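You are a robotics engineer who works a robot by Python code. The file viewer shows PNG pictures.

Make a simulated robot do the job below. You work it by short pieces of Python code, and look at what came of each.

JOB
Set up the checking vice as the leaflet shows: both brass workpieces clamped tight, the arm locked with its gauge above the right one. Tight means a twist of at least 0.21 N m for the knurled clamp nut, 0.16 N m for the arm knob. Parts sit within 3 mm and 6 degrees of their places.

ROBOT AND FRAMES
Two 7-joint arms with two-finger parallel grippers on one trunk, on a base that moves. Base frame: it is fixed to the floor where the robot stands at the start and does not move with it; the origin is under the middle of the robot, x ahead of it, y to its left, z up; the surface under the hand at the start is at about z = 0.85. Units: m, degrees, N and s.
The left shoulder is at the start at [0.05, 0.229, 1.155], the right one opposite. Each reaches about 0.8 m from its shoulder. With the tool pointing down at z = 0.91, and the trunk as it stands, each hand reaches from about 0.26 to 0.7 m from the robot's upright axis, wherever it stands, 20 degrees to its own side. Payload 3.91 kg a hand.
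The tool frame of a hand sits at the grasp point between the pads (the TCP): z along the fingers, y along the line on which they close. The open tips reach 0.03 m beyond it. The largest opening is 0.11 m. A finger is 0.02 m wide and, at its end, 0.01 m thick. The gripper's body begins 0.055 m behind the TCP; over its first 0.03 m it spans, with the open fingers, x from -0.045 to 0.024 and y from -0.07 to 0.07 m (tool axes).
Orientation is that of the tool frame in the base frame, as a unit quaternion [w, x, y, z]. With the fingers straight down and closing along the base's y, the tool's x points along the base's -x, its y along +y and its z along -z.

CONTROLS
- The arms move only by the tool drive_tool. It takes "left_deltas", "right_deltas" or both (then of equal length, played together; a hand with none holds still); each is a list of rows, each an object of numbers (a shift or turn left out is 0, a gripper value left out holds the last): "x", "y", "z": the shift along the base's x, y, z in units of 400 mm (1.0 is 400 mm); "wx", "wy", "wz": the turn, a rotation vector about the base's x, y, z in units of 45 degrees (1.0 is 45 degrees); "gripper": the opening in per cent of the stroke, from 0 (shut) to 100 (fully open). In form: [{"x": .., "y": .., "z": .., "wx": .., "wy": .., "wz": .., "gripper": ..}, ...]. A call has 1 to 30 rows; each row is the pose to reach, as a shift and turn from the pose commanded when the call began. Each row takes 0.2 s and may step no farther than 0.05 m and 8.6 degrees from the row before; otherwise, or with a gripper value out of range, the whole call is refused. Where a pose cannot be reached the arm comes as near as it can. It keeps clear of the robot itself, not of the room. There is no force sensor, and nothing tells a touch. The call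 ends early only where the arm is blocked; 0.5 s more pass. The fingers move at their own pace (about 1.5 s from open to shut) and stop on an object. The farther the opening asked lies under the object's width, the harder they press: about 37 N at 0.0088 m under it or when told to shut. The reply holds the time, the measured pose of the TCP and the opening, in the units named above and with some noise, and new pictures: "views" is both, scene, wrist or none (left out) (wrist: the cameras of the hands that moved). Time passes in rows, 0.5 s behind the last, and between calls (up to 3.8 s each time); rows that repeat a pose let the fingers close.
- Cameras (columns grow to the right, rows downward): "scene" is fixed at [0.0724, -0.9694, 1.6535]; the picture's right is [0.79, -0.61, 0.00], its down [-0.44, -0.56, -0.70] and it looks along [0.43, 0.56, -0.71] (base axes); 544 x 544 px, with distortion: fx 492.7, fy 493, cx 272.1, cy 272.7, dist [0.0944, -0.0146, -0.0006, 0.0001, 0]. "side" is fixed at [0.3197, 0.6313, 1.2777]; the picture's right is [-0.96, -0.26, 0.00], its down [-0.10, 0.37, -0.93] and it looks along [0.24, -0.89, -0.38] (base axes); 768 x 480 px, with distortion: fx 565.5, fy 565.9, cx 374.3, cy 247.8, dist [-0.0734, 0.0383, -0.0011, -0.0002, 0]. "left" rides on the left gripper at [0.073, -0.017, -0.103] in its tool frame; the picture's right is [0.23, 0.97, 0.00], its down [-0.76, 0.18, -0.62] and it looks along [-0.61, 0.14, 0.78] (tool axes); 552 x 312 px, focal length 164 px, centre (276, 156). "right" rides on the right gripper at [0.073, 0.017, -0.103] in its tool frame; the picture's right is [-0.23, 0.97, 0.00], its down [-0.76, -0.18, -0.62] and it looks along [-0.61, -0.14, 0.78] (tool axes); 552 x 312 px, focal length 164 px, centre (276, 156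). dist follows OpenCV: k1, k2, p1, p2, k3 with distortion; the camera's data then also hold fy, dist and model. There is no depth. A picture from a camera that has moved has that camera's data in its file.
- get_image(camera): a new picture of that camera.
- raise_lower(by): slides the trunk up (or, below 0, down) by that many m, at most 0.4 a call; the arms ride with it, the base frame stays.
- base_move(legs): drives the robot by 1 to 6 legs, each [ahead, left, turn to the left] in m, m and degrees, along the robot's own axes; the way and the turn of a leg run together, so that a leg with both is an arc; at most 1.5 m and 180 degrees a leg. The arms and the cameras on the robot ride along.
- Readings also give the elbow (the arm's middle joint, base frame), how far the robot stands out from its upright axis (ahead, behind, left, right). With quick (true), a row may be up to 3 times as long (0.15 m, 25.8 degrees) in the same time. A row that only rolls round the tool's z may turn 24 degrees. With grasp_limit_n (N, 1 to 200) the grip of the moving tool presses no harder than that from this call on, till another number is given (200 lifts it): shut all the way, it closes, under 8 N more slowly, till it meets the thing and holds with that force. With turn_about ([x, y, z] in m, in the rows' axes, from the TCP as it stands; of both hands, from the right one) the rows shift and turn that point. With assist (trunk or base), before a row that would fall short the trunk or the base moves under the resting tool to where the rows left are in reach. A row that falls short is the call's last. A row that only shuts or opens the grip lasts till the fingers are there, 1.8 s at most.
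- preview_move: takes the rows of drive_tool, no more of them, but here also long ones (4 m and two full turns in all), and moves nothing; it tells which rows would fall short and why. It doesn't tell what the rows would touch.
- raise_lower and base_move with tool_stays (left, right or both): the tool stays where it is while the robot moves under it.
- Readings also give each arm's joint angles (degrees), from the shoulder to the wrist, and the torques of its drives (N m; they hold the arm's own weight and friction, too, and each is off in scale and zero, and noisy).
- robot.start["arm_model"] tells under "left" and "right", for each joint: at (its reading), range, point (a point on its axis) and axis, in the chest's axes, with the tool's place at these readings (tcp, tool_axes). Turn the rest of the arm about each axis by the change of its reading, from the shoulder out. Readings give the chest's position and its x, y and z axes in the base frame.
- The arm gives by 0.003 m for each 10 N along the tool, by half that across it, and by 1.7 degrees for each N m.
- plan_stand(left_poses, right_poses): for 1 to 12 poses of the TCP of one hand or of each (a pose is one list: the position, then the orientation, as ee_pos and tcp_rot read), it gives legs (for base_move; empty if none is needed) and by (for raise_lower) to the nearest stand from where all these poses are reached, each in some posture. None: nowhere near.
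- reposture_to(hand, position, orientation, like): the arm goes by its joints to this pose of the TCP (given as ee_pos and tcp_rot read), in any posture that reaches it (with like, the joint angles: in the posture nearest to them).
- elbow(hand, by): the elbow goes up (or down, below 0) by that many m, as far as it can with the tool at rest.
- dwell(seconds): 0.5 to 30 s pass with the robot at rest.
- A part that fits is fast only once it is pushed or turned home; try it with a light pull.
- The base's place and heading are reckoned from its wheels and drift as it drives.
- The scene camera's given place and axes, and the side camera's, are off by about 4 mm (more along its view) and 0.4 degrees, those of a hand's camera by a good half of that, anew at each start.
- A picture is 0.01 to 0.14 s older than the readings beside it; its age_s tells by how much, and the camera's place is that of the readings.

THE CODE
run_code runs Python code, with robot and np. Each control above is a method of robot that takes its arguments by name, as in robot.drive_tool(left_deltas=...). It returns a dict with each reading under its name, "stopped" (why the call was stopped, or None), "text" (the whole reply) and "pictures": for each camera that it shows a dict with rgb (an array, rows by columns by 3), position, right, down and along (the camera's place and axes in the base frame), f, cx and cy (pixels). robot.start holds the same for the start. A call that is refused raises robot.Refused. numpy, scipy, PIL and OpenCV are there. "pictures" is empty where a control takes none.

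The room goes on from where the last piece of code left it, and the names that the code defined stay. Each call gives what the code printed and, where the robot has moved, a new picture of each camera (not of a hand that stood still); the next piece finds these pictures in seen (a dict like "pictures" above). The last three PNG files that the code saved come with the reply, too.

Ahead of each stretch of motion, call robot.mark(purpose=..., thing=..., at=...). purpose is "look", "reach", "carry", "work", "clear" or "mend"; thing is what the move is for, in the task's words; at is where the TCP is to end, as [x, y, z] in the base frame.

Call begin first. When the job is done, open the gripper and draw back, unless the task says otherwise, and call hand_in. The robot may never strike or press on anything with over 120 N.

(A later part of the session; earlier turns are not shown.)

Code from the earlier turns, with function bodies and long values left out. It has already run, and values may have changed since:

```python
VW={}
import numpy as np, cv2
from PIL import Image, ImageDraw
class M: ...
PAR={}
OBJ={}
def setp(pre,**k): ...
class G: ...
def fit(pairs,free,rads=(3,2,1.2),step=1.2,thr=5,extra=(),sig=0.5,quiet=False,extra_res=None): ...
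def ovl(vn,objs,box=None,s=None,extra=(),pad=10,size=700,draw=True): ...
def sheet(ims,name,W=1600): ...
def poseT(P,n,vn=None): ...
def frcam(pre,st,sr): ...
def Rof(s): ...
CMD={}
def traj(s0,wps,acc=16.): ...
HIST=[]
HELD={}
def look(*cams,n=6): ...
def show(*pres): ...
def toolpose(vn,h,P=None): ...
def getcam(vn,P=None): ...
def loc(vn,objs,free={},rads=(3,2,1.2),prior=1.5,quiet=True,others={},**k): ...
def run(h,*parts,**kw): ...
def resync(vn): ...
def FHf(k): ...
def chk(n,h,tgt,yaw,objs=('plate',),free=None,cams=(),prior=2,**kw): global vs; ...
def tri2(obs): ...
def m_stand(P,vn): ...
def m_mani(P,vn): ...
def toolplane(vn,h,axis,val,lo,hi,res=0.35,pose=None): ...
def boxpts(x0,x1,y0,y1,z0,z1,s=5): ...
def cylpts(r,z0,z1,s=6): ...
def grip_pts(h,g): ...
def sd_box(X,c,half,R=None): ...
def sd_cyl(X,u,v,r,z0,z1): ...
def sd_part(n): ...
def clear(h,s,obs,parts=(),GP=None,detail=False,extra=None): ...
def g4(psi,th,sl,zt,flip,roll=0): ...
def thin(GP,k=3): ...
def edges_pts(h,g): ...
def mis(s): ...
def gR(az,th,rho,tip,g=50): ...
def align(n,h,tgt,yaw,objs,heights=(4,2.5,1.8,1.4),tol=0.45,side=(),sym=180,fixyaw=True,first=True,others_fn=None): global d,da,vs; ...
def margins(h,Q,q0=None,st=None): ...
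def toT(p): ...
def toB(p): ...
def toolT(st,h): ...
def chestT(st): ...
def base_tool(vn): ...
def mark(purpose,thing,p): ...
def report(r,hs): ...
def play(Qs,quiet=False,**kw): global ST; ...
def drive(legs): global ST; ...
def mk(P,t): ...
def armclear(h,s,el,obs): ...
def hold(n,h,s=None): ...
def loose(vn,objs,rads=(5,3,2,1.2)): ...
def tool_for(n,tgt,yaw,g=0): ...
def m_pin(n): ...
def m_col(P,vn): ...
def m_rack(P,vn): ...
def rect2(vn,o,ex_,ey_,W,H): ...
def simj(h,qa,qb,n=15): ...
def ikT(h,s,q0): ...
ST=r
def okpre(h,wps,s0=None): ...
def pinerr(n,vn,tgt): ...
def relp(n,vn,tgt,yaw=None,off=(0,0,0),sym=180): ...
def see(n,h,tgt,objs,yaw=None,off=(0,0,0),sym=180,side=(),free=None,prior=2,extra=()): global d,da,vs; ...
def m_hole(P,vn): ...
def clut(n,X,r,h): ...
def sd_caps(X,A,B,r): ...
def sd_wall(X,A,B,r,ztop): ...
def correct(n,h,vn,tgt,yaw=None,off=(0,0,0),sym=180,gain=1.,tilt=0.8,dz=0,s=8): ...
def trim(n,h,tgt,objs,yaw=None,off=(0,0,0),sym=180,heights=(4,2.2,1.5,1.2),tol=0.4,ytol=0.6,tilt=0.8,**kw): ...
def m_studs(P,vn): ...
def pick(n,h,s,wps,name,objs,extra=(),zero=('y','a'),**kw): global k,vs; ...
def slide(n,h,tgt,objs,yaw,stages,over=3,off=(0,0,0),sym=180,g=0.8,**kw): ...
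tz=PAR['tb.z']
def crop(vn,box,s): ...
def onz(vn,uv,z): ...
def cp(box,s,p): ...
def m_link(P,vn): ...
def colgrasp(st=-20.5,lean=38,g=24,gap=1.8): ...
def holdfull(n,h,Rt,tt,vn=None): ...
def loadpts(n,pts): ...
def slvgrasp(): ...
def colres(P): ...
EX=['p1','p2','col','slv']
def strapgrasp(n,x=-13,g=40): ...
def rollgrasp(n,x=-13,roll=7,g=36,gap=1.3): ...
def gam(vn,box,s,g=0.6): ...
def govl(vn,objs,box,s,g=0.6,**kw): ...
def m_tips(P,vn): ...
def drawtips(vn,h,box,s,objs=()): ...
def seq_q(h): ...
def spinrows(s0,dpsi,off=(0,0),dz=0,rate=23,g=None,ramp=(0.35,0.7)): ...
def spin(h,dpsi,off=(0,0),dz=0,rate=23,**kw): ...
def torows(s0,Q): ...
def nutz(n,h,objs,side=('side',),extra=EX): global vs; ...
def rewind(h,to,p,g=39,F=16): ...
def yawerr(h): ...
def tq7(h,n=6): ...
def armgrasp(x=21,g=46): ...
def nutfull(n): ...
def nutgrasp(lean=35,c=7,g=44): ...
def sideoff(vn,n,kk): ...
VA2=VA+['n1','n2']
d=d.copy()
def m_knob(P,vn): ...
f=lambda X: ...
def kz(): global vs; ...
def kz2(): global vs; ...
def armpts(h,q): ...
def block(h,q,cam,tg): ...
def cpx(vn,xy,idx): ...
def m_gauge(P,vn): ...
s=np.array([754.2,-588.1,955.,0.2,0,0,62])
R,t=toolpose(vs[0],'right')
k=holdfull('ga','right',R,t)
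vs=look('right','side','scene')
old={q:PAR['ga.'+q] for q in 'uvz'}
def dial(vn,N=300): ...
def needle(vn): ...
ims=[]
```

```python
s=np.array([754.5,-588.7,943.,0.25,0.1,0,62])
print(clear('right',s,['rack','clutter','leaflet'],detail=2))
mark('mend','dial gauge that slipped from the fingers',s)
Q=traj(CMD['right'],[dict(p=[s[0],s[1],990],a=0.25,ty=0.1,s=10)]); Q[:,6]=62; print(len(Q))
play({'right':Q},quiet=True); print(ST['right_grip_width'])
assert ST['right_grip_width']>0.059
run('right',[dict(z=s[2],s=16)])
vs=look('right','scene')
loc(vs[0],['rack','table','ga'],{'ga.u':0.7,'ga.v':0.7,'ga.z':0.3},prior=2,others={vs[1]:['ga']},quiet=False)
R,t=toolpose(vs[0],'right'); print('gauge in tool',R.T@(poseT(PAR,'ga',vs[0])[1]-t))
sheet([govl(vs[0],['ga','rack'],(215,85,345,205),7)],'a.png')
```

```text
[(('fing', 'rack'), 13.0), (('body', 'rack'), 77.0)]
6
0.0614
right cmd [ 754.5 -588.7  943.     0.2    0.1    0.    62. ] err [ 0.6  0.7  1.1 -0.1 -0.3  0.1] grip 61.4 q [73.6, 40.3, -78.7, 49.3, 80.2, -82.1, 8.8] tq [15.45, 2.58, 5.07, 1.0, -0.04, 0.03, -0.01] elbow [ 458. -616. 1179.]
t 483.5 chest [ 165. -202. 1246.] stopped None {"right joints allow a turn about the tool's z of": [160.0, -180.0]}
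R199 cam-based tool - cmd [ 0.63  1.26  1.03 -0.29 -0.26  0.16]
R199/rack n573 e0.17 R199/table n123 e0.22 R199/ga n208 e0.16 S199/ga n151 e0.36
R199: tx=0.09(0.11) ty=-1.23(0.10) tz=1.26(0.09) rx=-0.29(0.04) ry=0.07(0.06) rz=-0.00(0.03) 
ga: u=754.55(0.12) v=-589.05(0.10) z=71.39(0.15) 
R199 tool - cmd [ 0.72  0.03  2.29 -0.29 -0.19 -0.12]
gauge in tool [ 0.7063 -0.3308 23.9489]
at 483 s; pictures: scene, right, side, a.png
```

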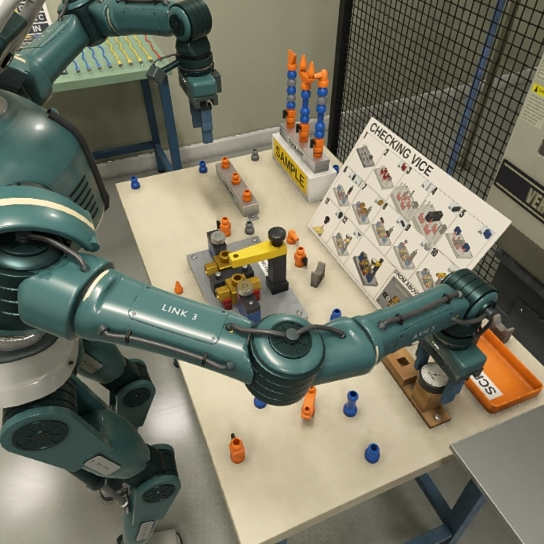

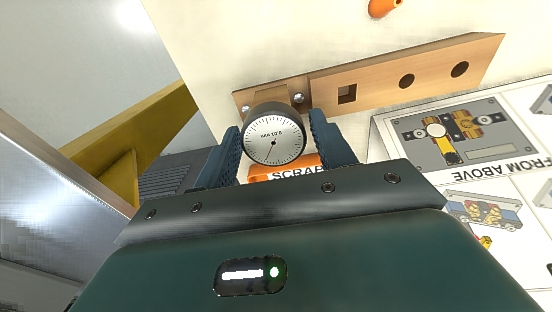

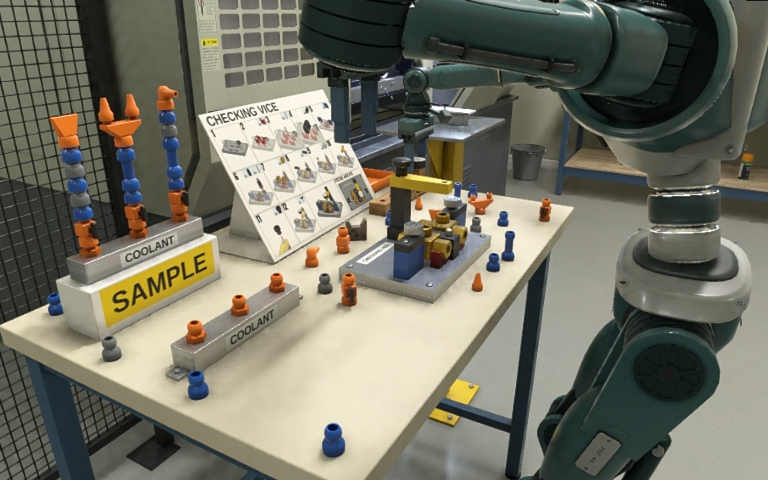

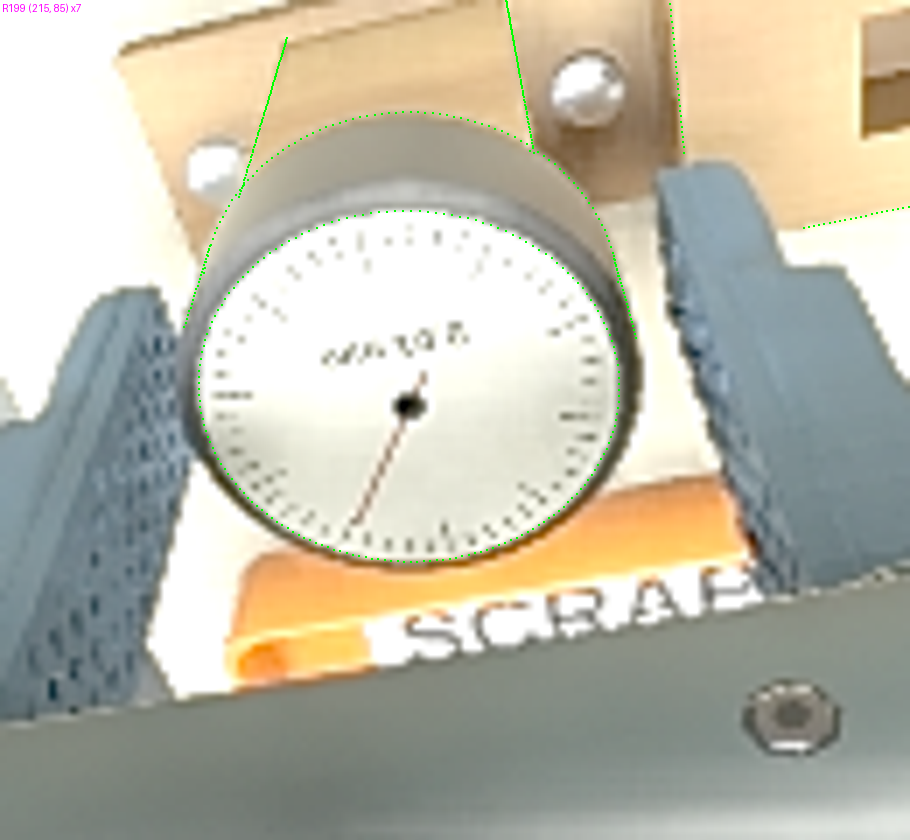

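```python
run('right',dict(g=0),grasp_limit_n=200)
run('right',[dict(dz=12,du=0.3,s=4)])
vs=look('right','scene')
sv=dict(PAR)
PAR['ga.z']+=11
loc(vs[0],['rack','table','ga'],{'ga.u':0.7,'ga.v':0.7,'ga.z':6},prior=2,others={vs[1]:['ga']},quiet=False,rads=(5,3,2,1.2))
R,t=toolpose(vs[0],'right'); print('gauge in tool',R.T@(poseT(PAR,'ga',vs[0])[1]-t))
sheet([govl(vs[0],['ga','rack'],(215,85,345,205),6),govl(vs[1],['ga'],(400,340,470,420),9)],'a.png')
```

```text
right cmd [ 754.5 -588.7  943.     0.2    0.1    0.     0. ] err [ 0.5  0.2  0.  -0.1 -0.3  0. ] grip 51.1 q [73.5, 40.4, -78.7, 49.4, 80.1, -82.1, 8.8] tq [15.72, 2.34, 4.85, 0.72, 0.09, -0.05, -0.02] elbow [ 457. -616. 1178.]
t 484.4 chest [ 165. -202. 1246.] stopped None {"right joints allow a turn about the tool's z of": [160.0, -180.0]}
right cmd [ 754.8 -588.7  955.     0.2    0.1    0.     0. ] err [ 0.7  0.7 -1.  -0.1 -0.2  0. ] grip 51.1 q [74.5, 40.6, -78.3, 50.0, 80.1, -83.5, 9.1] tq [17.17, 2.69, 5.49, 1.29, 0.08, -0.02, 0.0] elbow [ 456. -615. 1183.]
t 485.7 chest [ 165. -202. 1246.] stopped None {"right joints allow a turn about the tool's z of": [160.0, -180.0]}
R200 cam-based tool - cmd [ 1.08  1.15  0.03 -0.14 -0.1   0.15]
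R200/rack n606 e0.19 R200/table n134 e0.21 R200/ga n204 e0.18 S200/ga n133 e0.41
R200: tx=-0.43(0.11) ty=-0.98(0.11) tz=1.16(0.10) rx=-0.30(0.04) ry=-0.01(0.06) rz=-0.14(0.03) 
ga: u=755.97(0.14) v=-588.66(0.11) z=82.33(0.18) 
R200 tool - cmd [ 0.65  0.17  1.18 -0.28 -0.11 -0.15]
gauge in tool [-0.5153 -0.0657 23.8936]
at 486 s; pictures: scene, right, side, a.png
```

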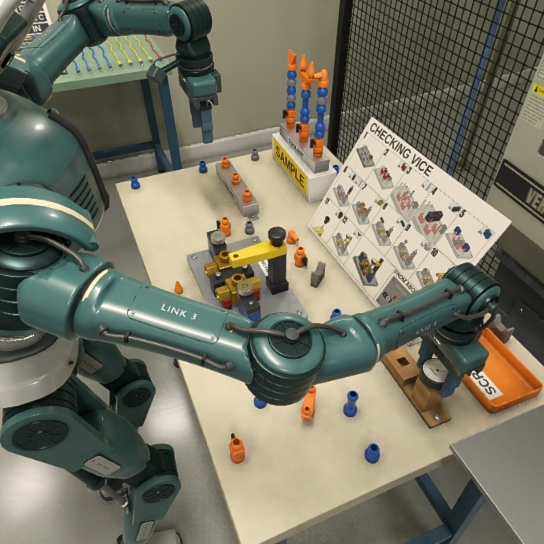

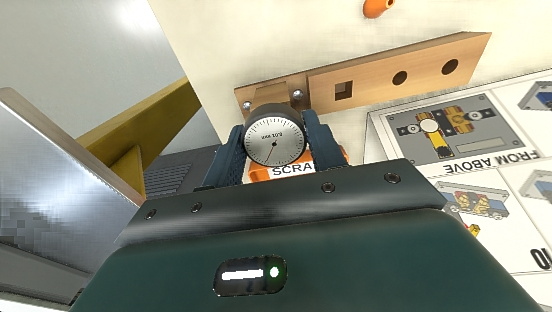

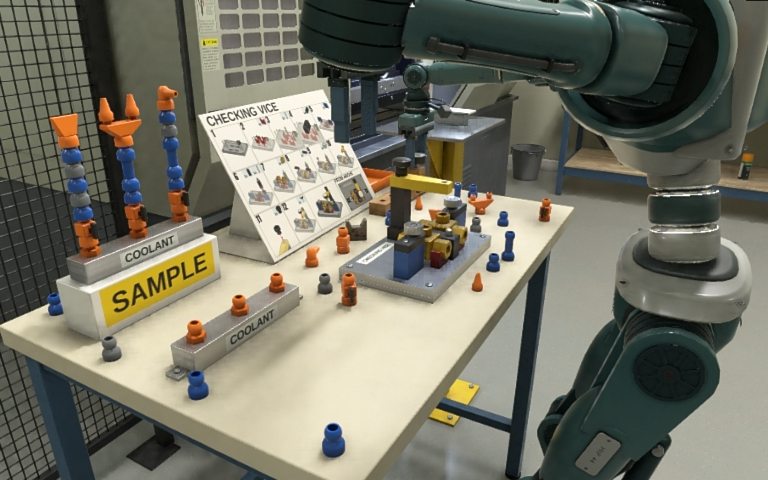

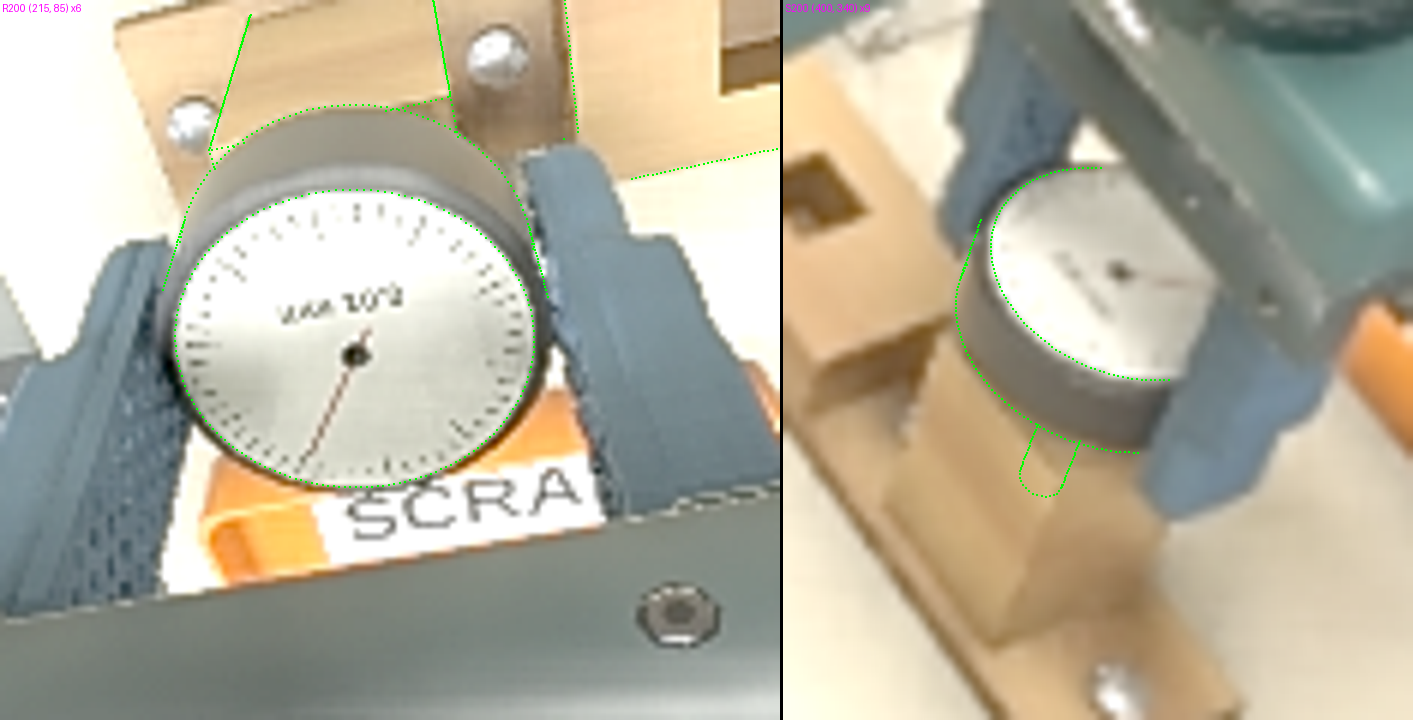

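```python
R,t=toolpose(vs[0],'right'); k=holdfull('ga','right',R,t); show(k)
def gl():
    global vs
    vs=look('right','side','scene')
    loc(vs[0],['rack','table','ga'],{k+'.x':0.7,k+'.y':0.3,k+'.z':2,k+'.ty':1},prior=2,others={vs[2]:['ga']},rads=(3,2,1.2)); show(k)
    print(poseT(PAR,'ga',vs[0])[1].round(2),ST['right_grip_width'],ST['right_joint torques'])
mark('carry','dial gauge',[529.5,-237.8,1022])
run('right',[dict(dz=26,du=-0.5,s=6)],quiet=True); gl()
sheet([govl(vs[1],['ga'],(390,115,445,185),10),govl(vs[2],['ga'],(405,330,475,410),9)],'a.png')
```

```text
hga_200: x=-0.52 y=-0.07 z=23.89 ty=0.01 tx=-0.15 a=0.03
R201 cam-based tool - cmd [ 0.51  1.96  0.99 -0.16 -0.11  0.1 ]
R201 tool - cmd [-0.09  0.34  1.02 -0.22 -0.11 -0.07]
hga_200: x=-0.22 y=0.06 z=22.36 ty=-0.70 tx=-0.15 a=0.03
[ 754.44 -588.33  959.66] 0.0511 [16.64, 2.22, 5.32, 0.88, -0.03, -0.12, 0.0]
at 487 s; pictures: scene, right, side, a.png
```

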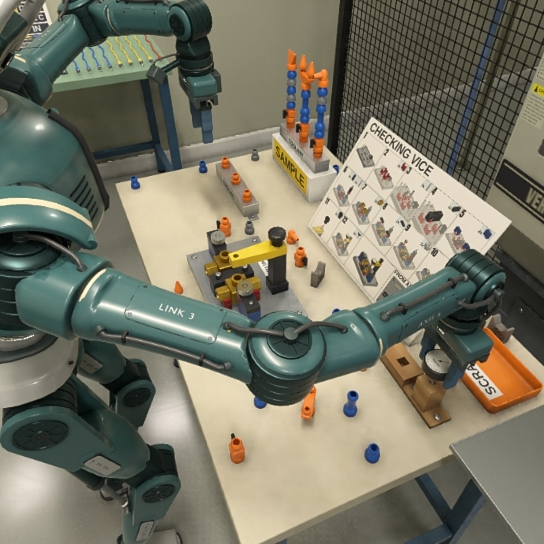

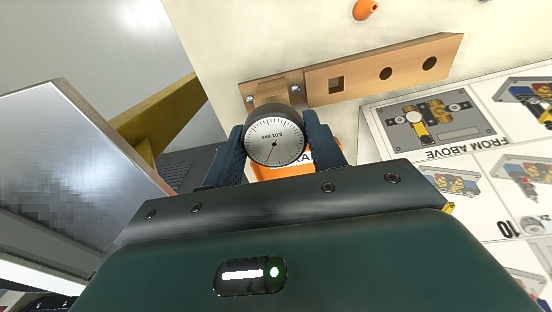

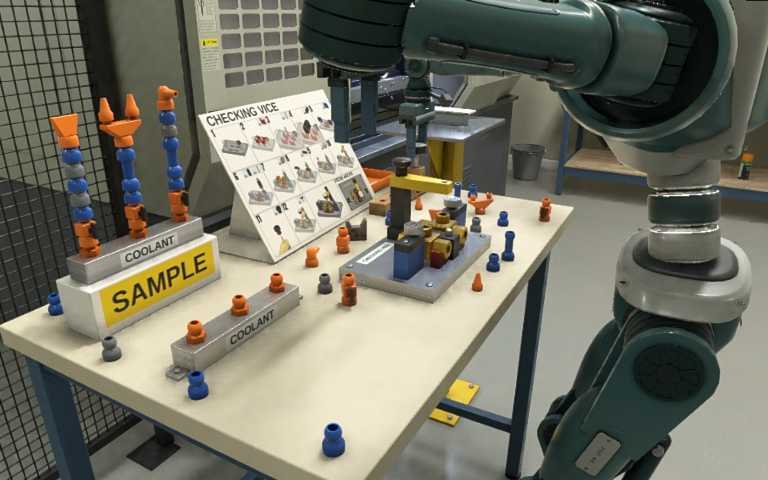

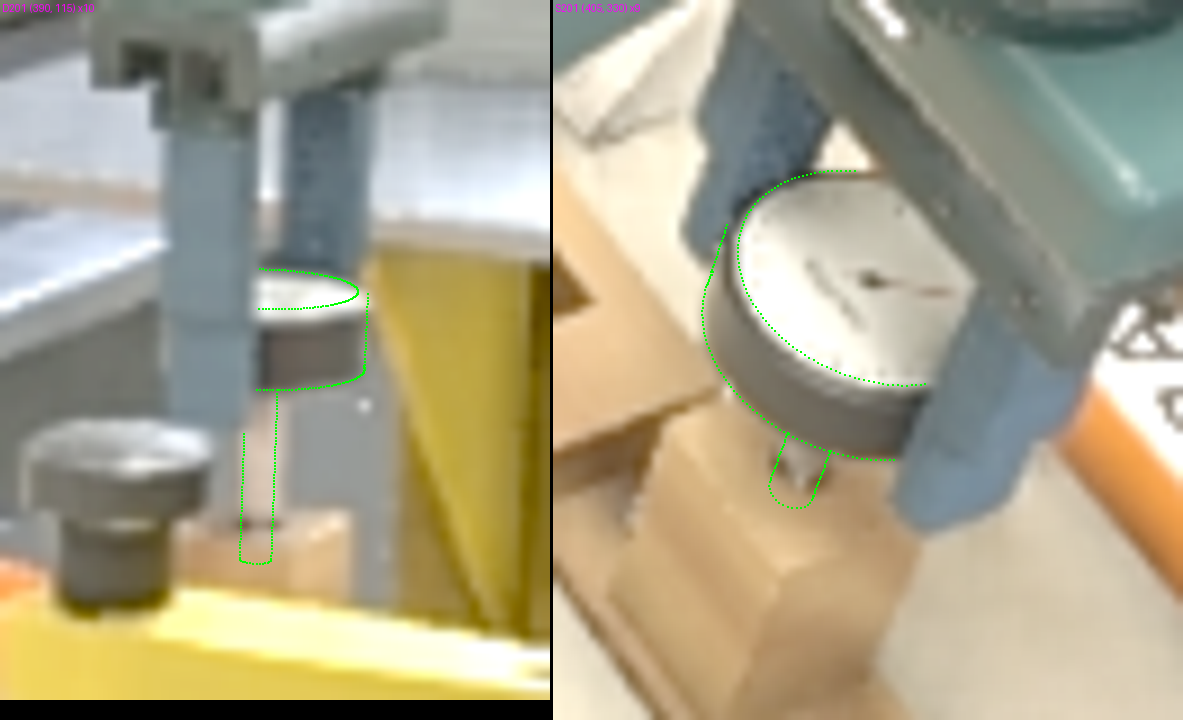

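```python
run('right',[dict(dz=42,du=0.3,s=12)],quiet=True); gl()
sheet([govl(vs[1],['ga'],(390,110,445,180),10),govl(vs[2],['ga'],(410,315,480,395),9)],'a.png')
sheet([govl(vs[1],['ga'],(400,125,435,175),15,draw=False),govl(vs[2],['ga'],(420,345,460,390),17,draw=False),govl(vs[0],['ga'],(250,85,300,125),12,draw=False)],'b.png')
```

```text
R202 cam-based tool - cmd [ 0.42  2.18  0.23 -0.18 -0.11  0.19]
R202 tool - cmd [ 0.41  0.62  0.28 -0.22 -0.25  0.08]
hga_200: x=0.01 y=0.08 z=21.58 ty=-0.96 tx=-0.15 a=0.03
[ 755.06 -587.96 1001.7 ] 0.0511 [16.82, 1.19, 5.57, 0.73, 0.01, -0.12, -0.07]
at 488 s; pictures: scene, right, side, a.png, b.png
```

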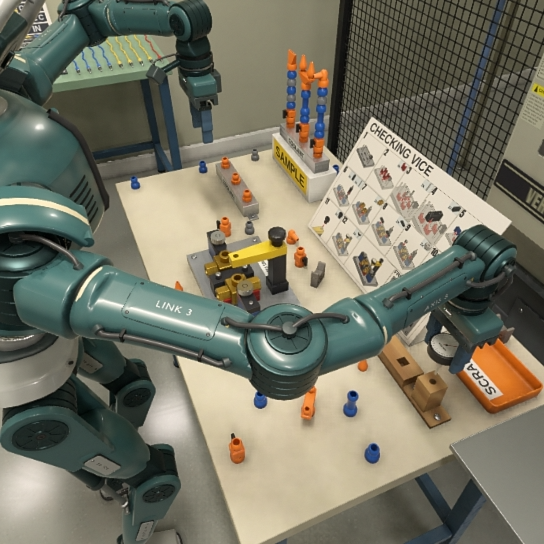

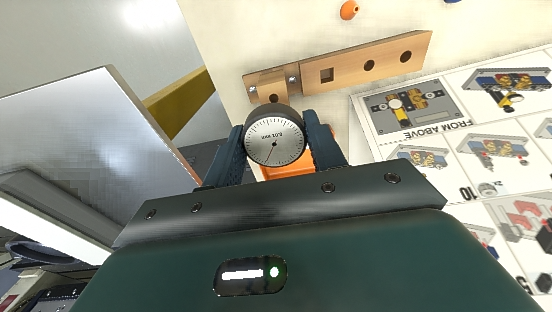

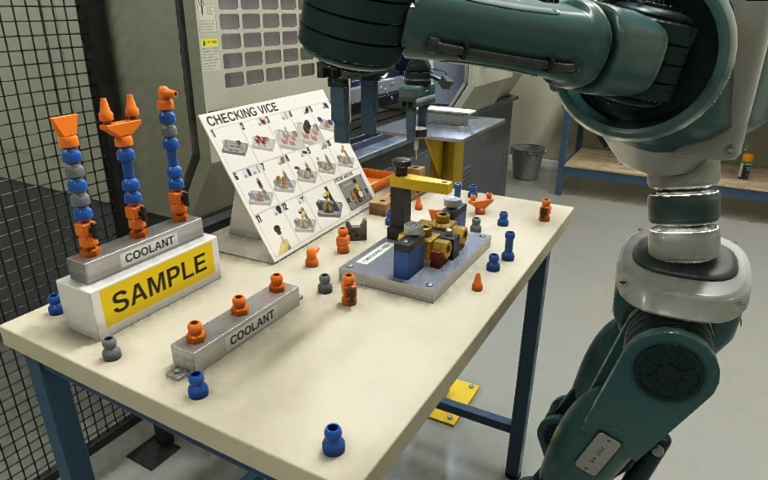

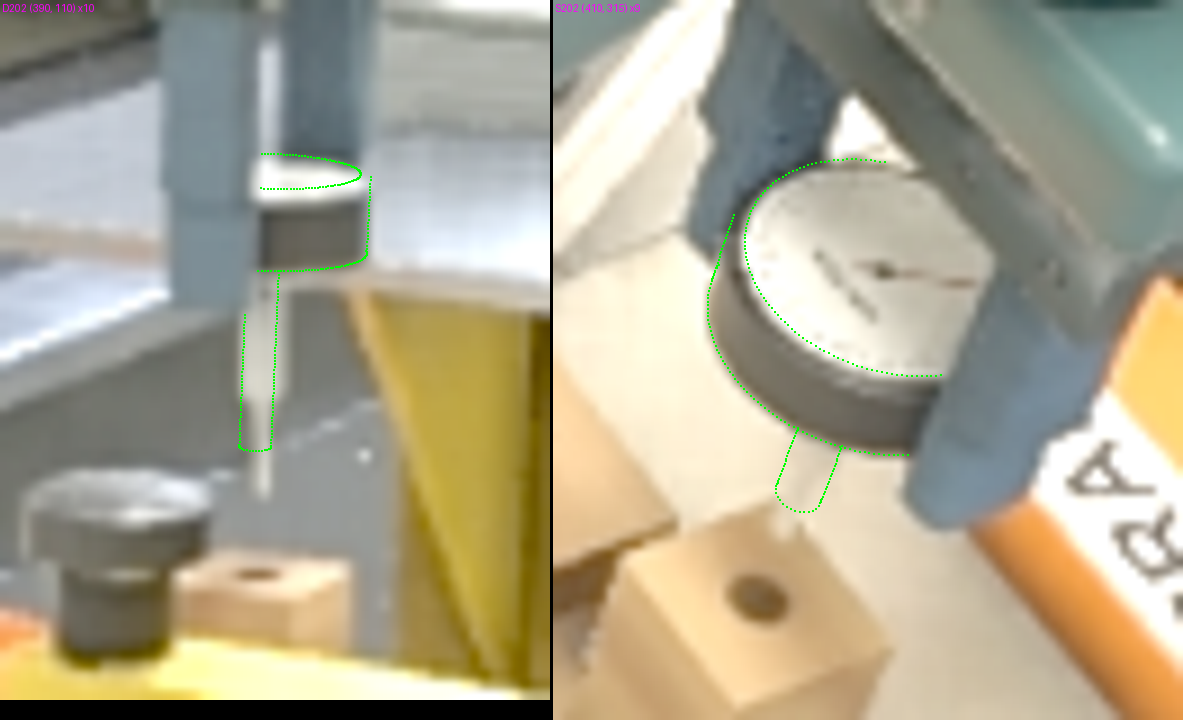

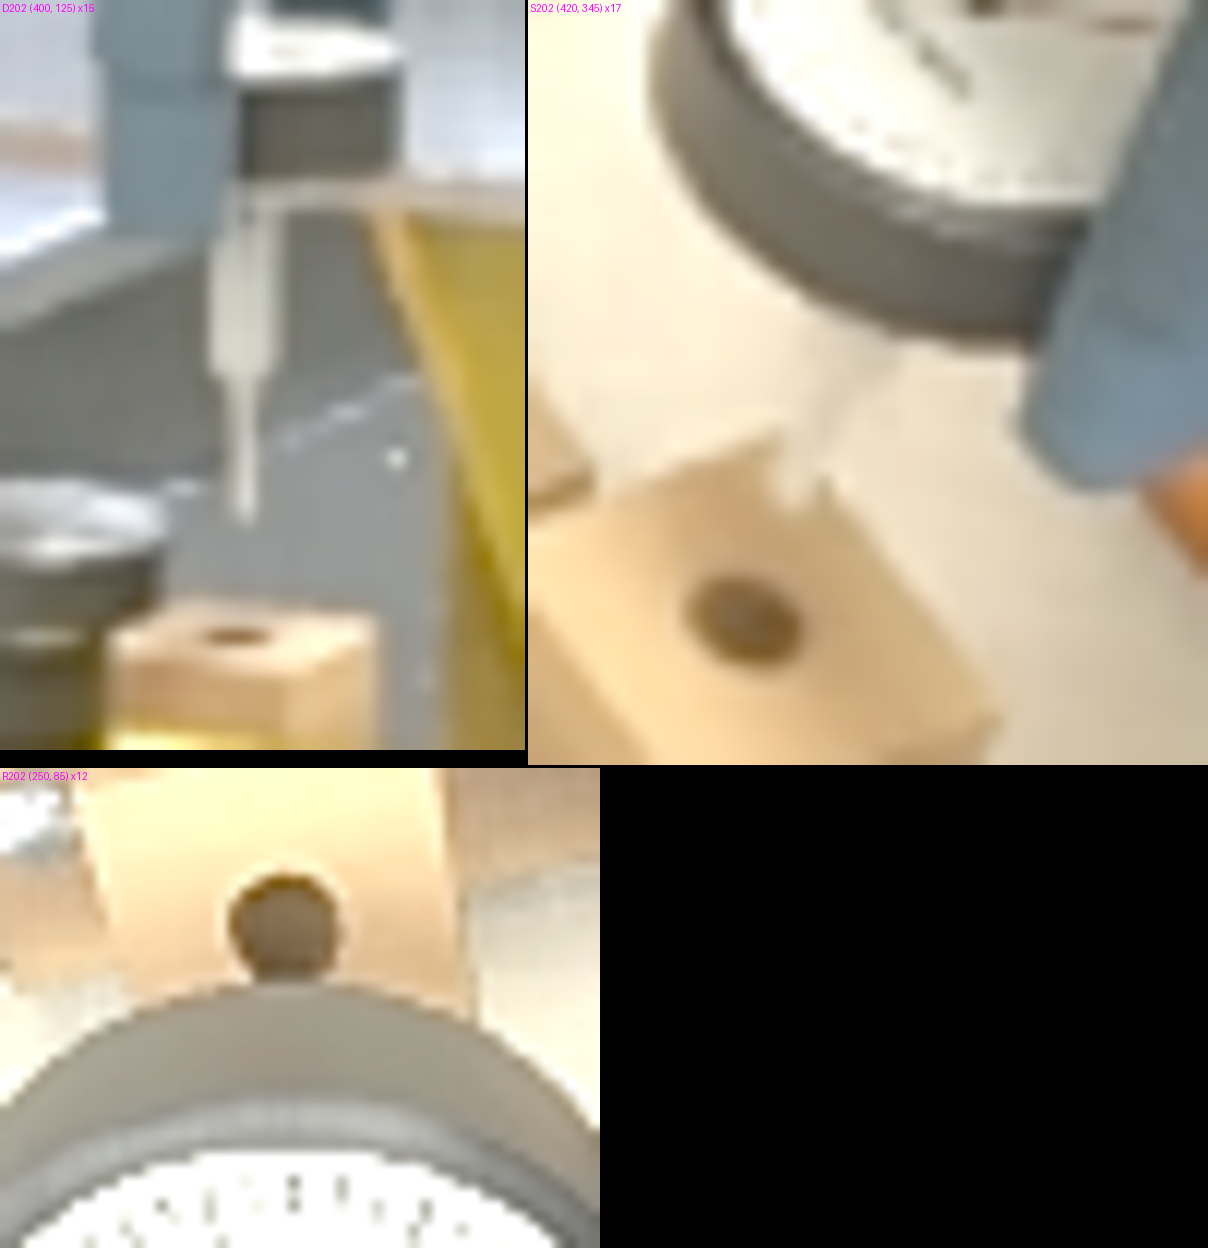

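```python
def m_gauge(P,vn):
    p=G(P,'GA'); m=M()   # origin at the underside of the head
    m.cylinder(0,0,p.R,0,p.Hc,top=False); m.circle((0,0,p.H),p.rd); m.cylinder(0,0,p.r,-p.L,0,top=False); m.cylinder(0,0,p.r2,-p.L2,-p.L,top=False); return m.at(*poseT(P,'ga',vn))
OBJ['ga']=m_gauge; setp('GA',r=5.1,L=35,r2=2,L2=61)
for v_ in ('R200','R201','R202'):
    VW[v_]['held']=dict(HELD); setp(k,x=-0.52,y=-0.07,z=23.89,ty=0.0,tx=-0.15)
    fit({v_:['ga']},{k+'.x':1,k+'.y':1,k+'.z':1,k+'.ty':1,k+'.tx':1},rads=(2,1.2),quiet=True); print(v_,end=' '); show(k)
setp(k,x=-0.52,y=-0.07,z=23.89,ty=0.0,tx=-0.15)
fit({vs[0]:['ga','rack','table'],vs[1]:['ga']},{**frcam(vs[0],1.5,.1),k+'.x':0.3,k+'.y':0.3,k+'.z':0.3,k+'.ty':1,k+'.tx':0.3,'GA.L':2,'GA.L2':3,'GA.r':0.3,'GA.r2':0.5},rads=(2,1.2),extra=['knob','arm'])
sheet([govl(vs[1],['ga'],(400,120,435,175),14),govl(vs[2],['ga'],(415,330,470,390),12)],'a.png')
hole=np.array([530.1,-237.5,997.8])
sT=tool_for('ga',hole+[0,0,PAR['GA.L2']+22],1.0); print(sT)
wps=[dict(z=1075,du=-25,dv=15,r=40,s=30),dict(u=545,v=-300,z=sT[2]+8,r=40,s=34),dict(p=sT[:3],a=sT[3],ty=sT[4],tx=sT[5],s=25)]
okpre('right',wps); Q=traj(CMD['right'],wps); ld=loadpts('ga',np.r_[cylpts(26,0,20),cylpts(5,-62,0)])
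for q in Q: print(np.round(q[:4]),clear('right',q,['clutter','leaflet','plate','rack','vice'],['n2'],extra=ld,detail=1))
```

```text
R200 hga_200: x=-0.48 y=-0.13 z=23.91 ty=0.25 tx=0.07 a=0.03
R201 hga_200: x=-0.33 y=-0.08 z=23.58 ty=0.25 tx=0.06 a=0.03
R202 hga_200: x=-0.35 y=-0.15 z=23.76 ty=0.39 tx=0.21 a=0.03
R202/ga n212 e0.15 R202/rack n722 e0.22 R202/table n181 e0.26 D202/ga n209 e0.44
R202: tx=0.24(0.18) ty=-1.18(0.18) tz=0.38(0.15) rx=-0.22(0.05) ry=-0.03(0.07) rz=-0.06(0.04) 
hga_200: x=-0.27(0.09) y=-0.12(0.07) z=23.74(0.14) ty=0.59(0.19) tx=0.11(0.20) 
GA: L=34.87(0.81) L2=59.90(1.31) r=5.22(0.24) r2=2.06(0.33) 
[ 529.5825 -237.4293 1103.4332    0.9714   -0.591     0.1071    0.    ]
preview: every row is in reach | my margin 22 err 0.0 end q [107.  24. -98. 113. 103. -83.  87.]
[ 751. -586. 1031.    0.] [(('load', 'rack'), 25.1)]
[ 741. -580. 1051.    0.] [(('load', 'rack'), 45.1)]
[ 724. -563. 1071.    0.] [(('load', 'rack'), 66.7)]
[ 705. -538. 1080.    0.] [(('load', 'rack'), 84.7)]
[ 688. -511. 1083.    0.] [(('load', 'clutter'), 105.1)]
[ 670. -485. 1087.    0.] [(('load', 'clutter'), 110.1)]
[ 652. -458. 1090.    0.] [(('load', 'clutter'), 122.5)]
[ 634. -432. 1094.    0.] [(('load', 'clutter'), 123.7)]
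[ 616. -405. 1097.    0.] [(('load', 'clutter'), 119.5)]
[ 598. -379. 1101.    0.] [(('load', 'vice'), 106.6)]
[ 580. -352. 1104.    0.] [(('load', 'n2'), 88.1)]
[ 563. -326. 1108.    0.] [(('load', 'vice'), 71.2)]
[ 548. -297. 1109.    0.] [(('load', 'vice'), 46.1)]
[ 537. -268. 1107.    1.] [(('load', 'vice'), 25.1)]
[ 532. -246. 1105.    1.] [(('load', 'vice'), 20.8)]
[ 530. -237. 1103.    1.] [(('load', 'vice'), 19.8)]
at 488 s; pictures: scene, side, a.png
```

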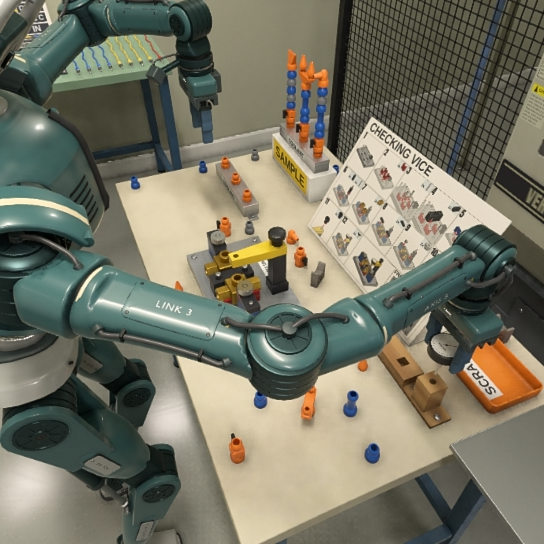

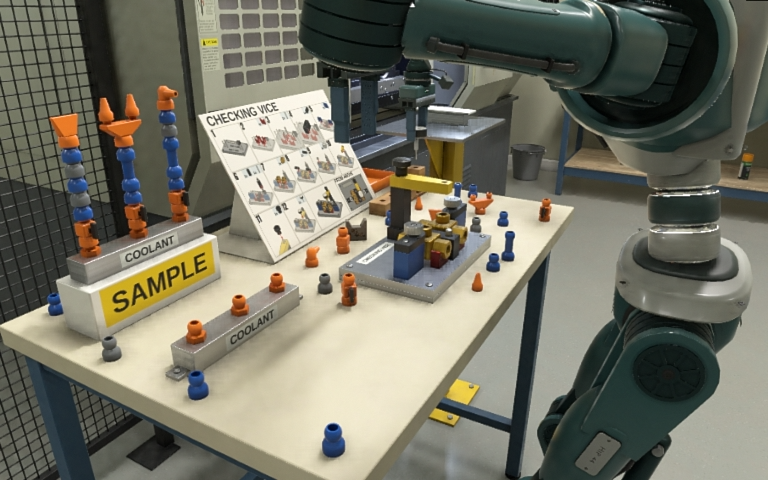

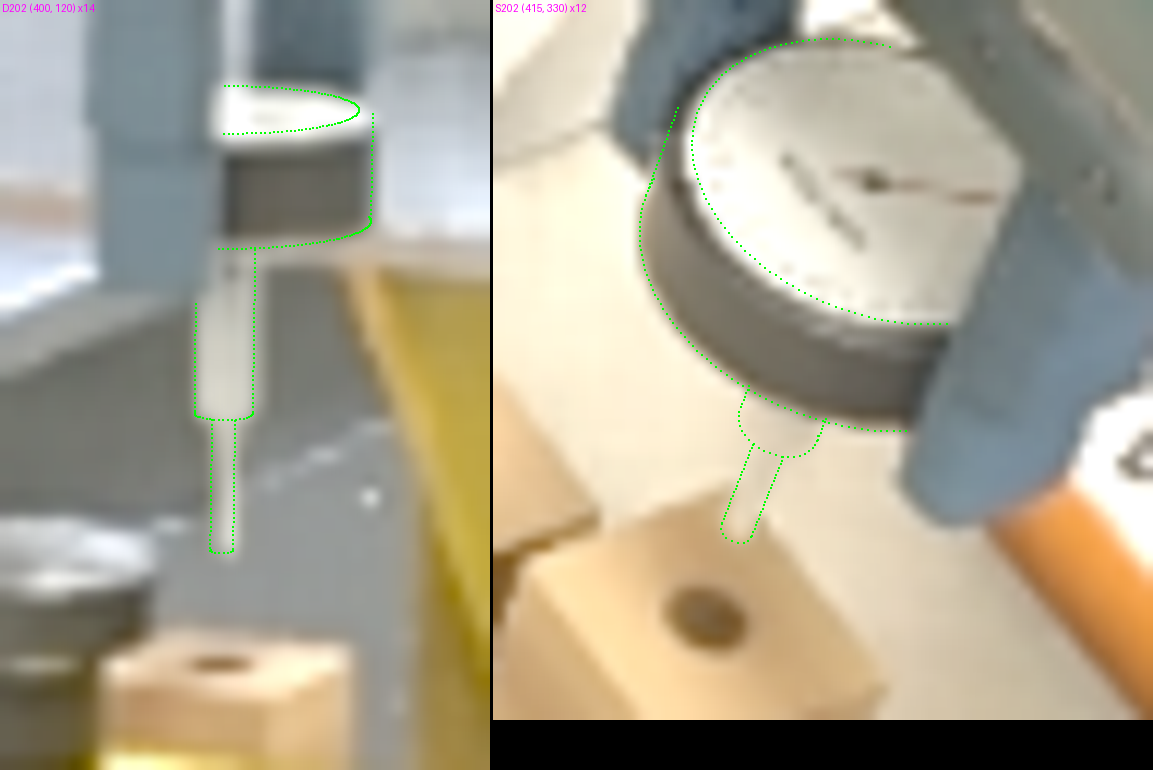

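```python
wps[1]['s']=30
mark('carry','dial gauge',[529.5,-237.5,1022])
run('right',wps)
vs=look('right','side','scene')
sheet([ovl(vs[0],VA2+['ga','arm','knob'],box=(100,0,460,200),s=4.2,extra=EX)],'a.png')
sheet([govl(vs[1],['ga','arm','knob'],(380,105,470,205),8),govl(vs[2],['ga','arm','knob'],(195,195,295,285),8)],'b.png')
```

```text
right cmd [ 529.6 -237.4 1103.4    1.    -0.6    0.1    0. ] err [-0.1 -0.6  1.1 -0.1  0.1 -0.1] grip 51.1 q [89.1, 23.4, -80.0, 113.2, 92.6, -99.1, 89.4] tq [12.61, 0.66, 6.94, -0.12, -0.07, 0.09, 0.02] elbow [ 508. -533. 1245.]
t 492.1 chest [ 165. -201. 1246.] stopped None {"right joints allow a turn about the tool's z of": [80.0, -260.0]}
R203 cam-based tool - cmd [-0.68 -0.43  0.79 -0.12  0.28  0.11]
at 492 s; pictures: scene, right, side, a.png, b.png
```

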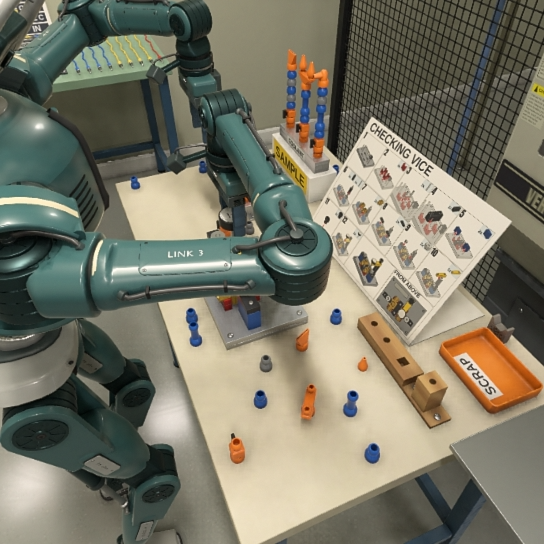

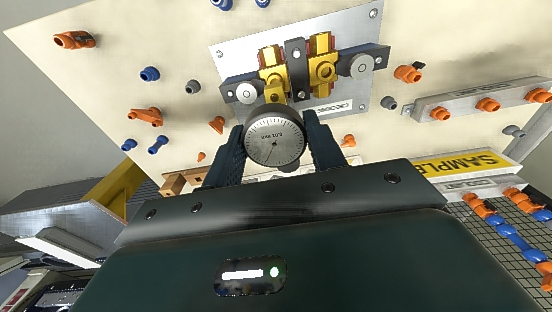

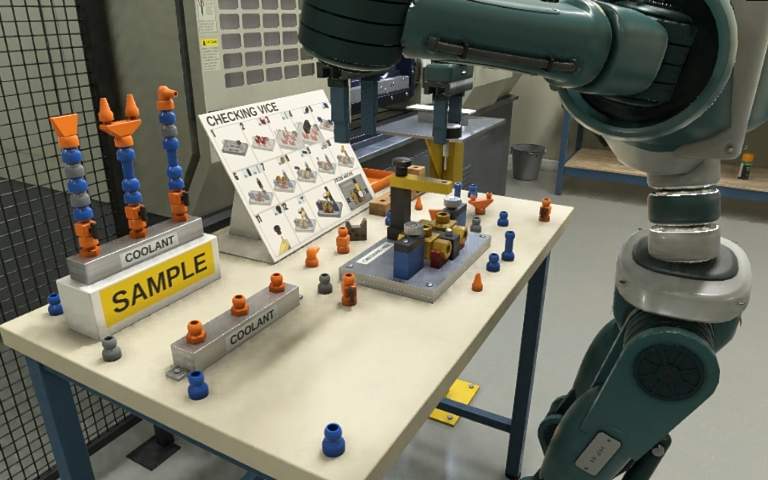

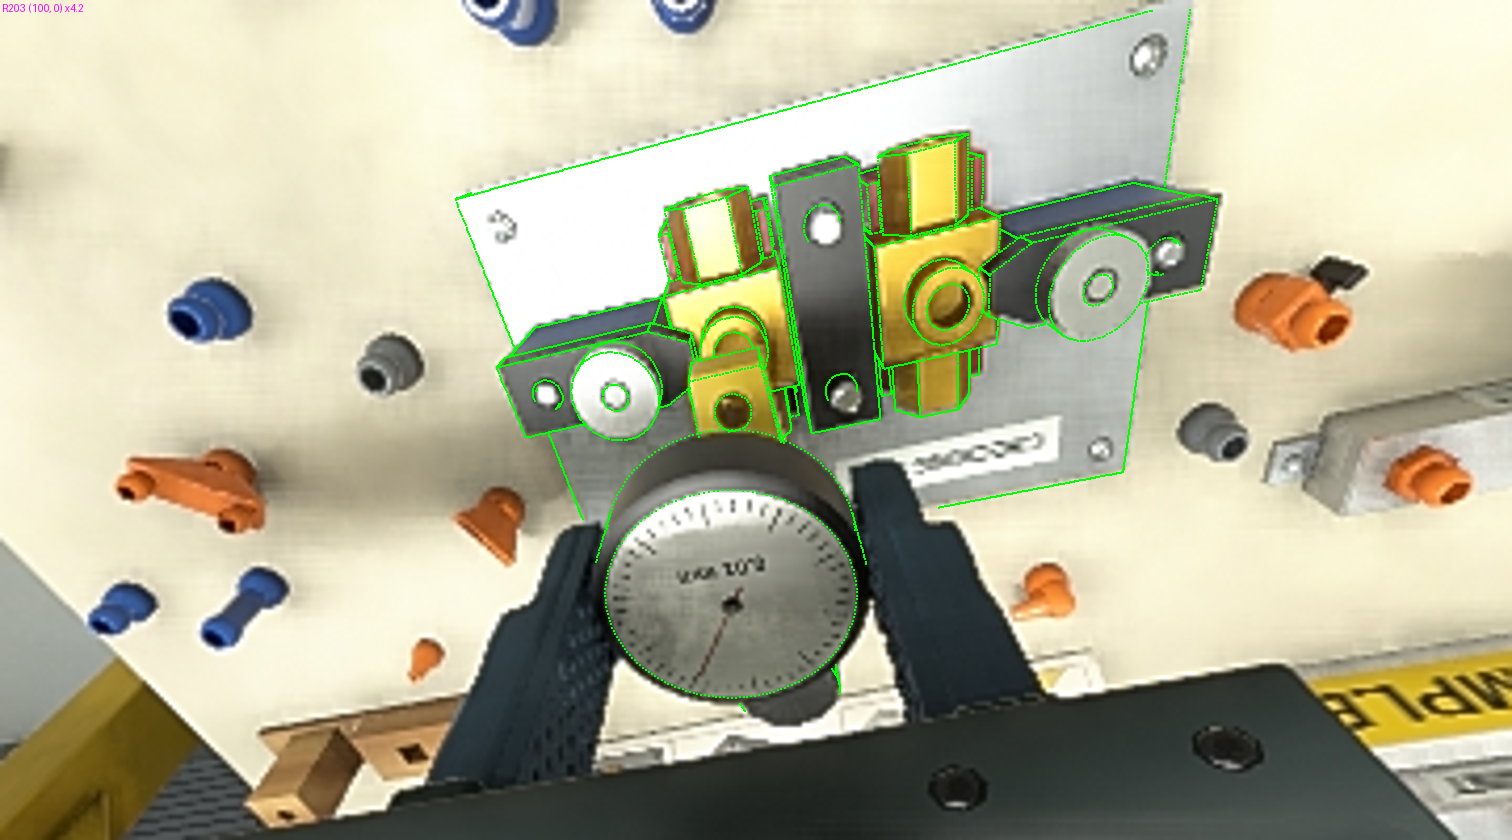

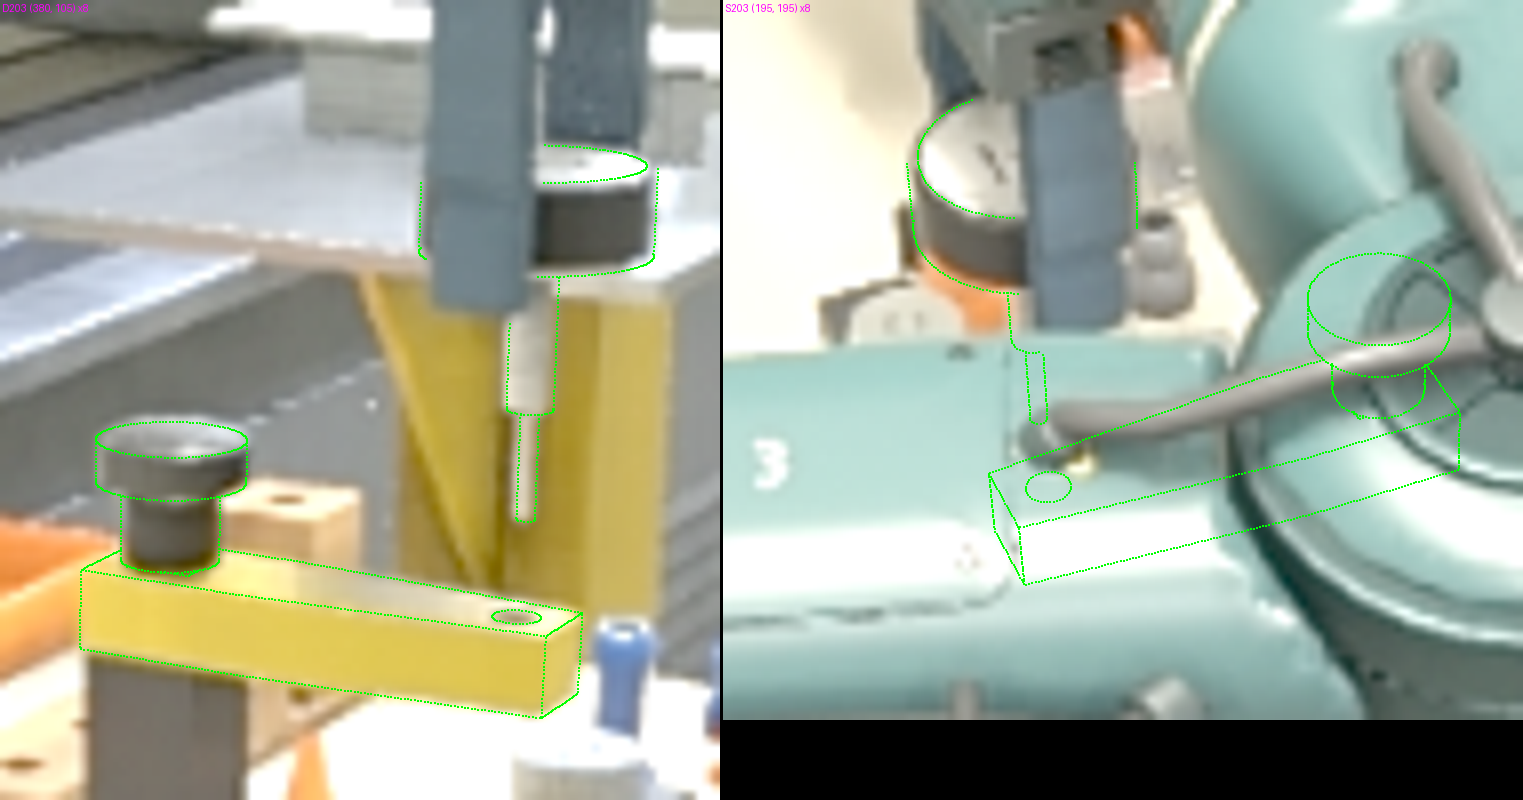

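```python
def gs(new=True,free=True,quiet=True):
    global vs,d,hole
    if new: vs=look('right','side')
    fr={'armp.a':1.0,'armp.u':0.3,'armp.ty':0.3,'armp.v':0.2}
    if free: fr.update({k+'.x':0.25,k+'.y':0.15,k+'.z':0.3,k+'.ty':0.4})
    loc(vs[0],VA2+['arm','ga'],fr,prior=2,extra=EX+['knob'],others={vs[1]:['ga','arm']},quiet=quiet)
    R,t=poseT(PAR,'arm',vs[0]); hole=t+R@np.array([PAR['AR.d'],0,PAR['AR.H']])
    print('hole',hole.round(2),'axis',np.degrees(R[:2,2]).round(2),'arm yaw %.2f'%PAR['armp.a'],end=' '); show(k)
    d,_=relp('ga',vs[0],hole,None,(0,0,-PAR['GA.L'])); print('   grip',ST['right_grip_width'],'tq',ST['right_joint torques'])
    return d
gs(False,quiet=False)
sheet([govl(vs[0],['ga','arm'],(254,76,296,112),18),govl(vs[1],['ga','arm'],(425,135,465,190),13)],'a.png')
```

```text
R203/plate n525 e0.27 R203/V1 n19 e0.28 R203/V2 n44 e0.64 R203/V3 n83 e0.47 R203/V4 n83 e0.38 R203/fen n369 e0.47 R203/b1 n92 e0.17 R203/b2 n118 e0.30 R203/w1 n555 e0.36 R203/w2 n394 e0.51 R203/s1 n198 e0.35 R203/s2 n202 e0.38 R203/n1 n143 e0.34 R203/n2 n146 e0.27 R203/arm n135 e0.51 R203/ga n207 e0.19 D203/ga n231 e0.33 D203/arm n355 e0.24
R203: tx=0.79(0.15) ty=-0.03(0.19) tz=-0.20(0.14) rx=-0.12(0.05) ry=-0.11(0.04) rz=-0.12(0.03) 
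armp: a=179.97(0.16) u=617.63(0.14) ty=0.65(0.10) v=-237.84(0.19) 
hga_200: x=-0.38(0.08) y=-0.11(0.05) z=23.55(0.13) ty=0.17(0.15) 
R203 tool - cmd [ 0.1  -0.46  0.59 -0.24  0.17 -0.02]
hole [ 530.06 -237.69  997.85] axis [-0.65  0.32] arm yaw 179.97 hga_200: x=-0.38 y=-0.11 z=23.55 ty=0.17 tx=0.11 a=0.03
   ga minus target [ 0.33 -0.27 47.75] yaw 0 up axis [-0.25  0.02]
   grip 0.0511 tq [12.61, 0.66, 6.94, -0.12, -0.07, 0.09, 0.02]
at 492 s; pictures: a.png
```

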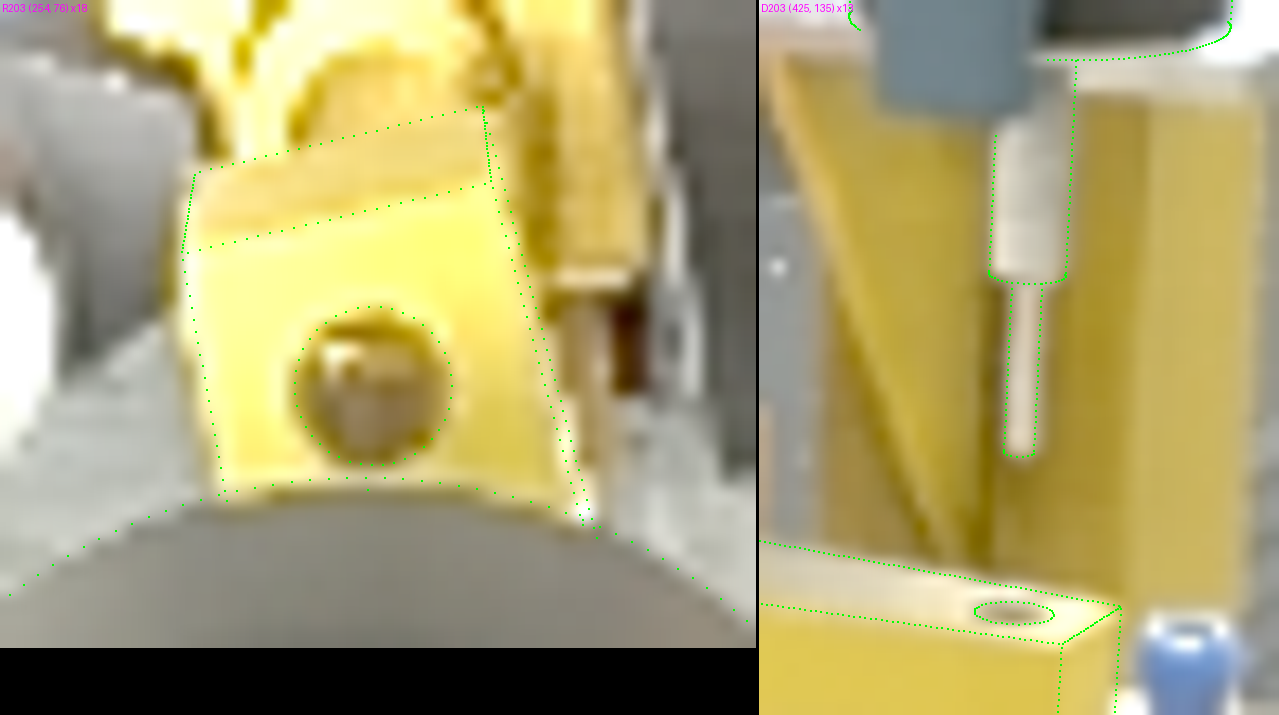

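```python
run('right',[dict(du=-0.5,dv=0.25,dty=-0.25,dz=-44.5,s=12)],quiet=True)
gs()
sheet([govl(vs[0],['ga','arm'],(234,66,316,142),9),govl(vs[1],['ga','arm'],(425,150,465,205),13)],'a.png')
```

```text
R204 cam-based tool - cmd [ 0.39 -0.81 -0.47 -0.13 -0.03 -0.18]
R204 tool - cmd [ 0.73 -1.01  1.29 -0.28 -0.   -0.15]
hole [ 529.87 -237.06  997.97] axis [-0.57  0.33] arm yaw 179.63 hga_200: x=-0.39 y=-0.08 z=23.66 ty=0.23 tx=0.11 a=0.03
   ga minus target [ 1.06 -1.3   3.73] yaw 0 up axis [-0.62  0.15]
   grip 0.0511 tq [13.07, -0.04, 6.98, 0.4, -0.02, 0.05, 0.02]
at 493 s; pictures: scene, right, side, a.png
```

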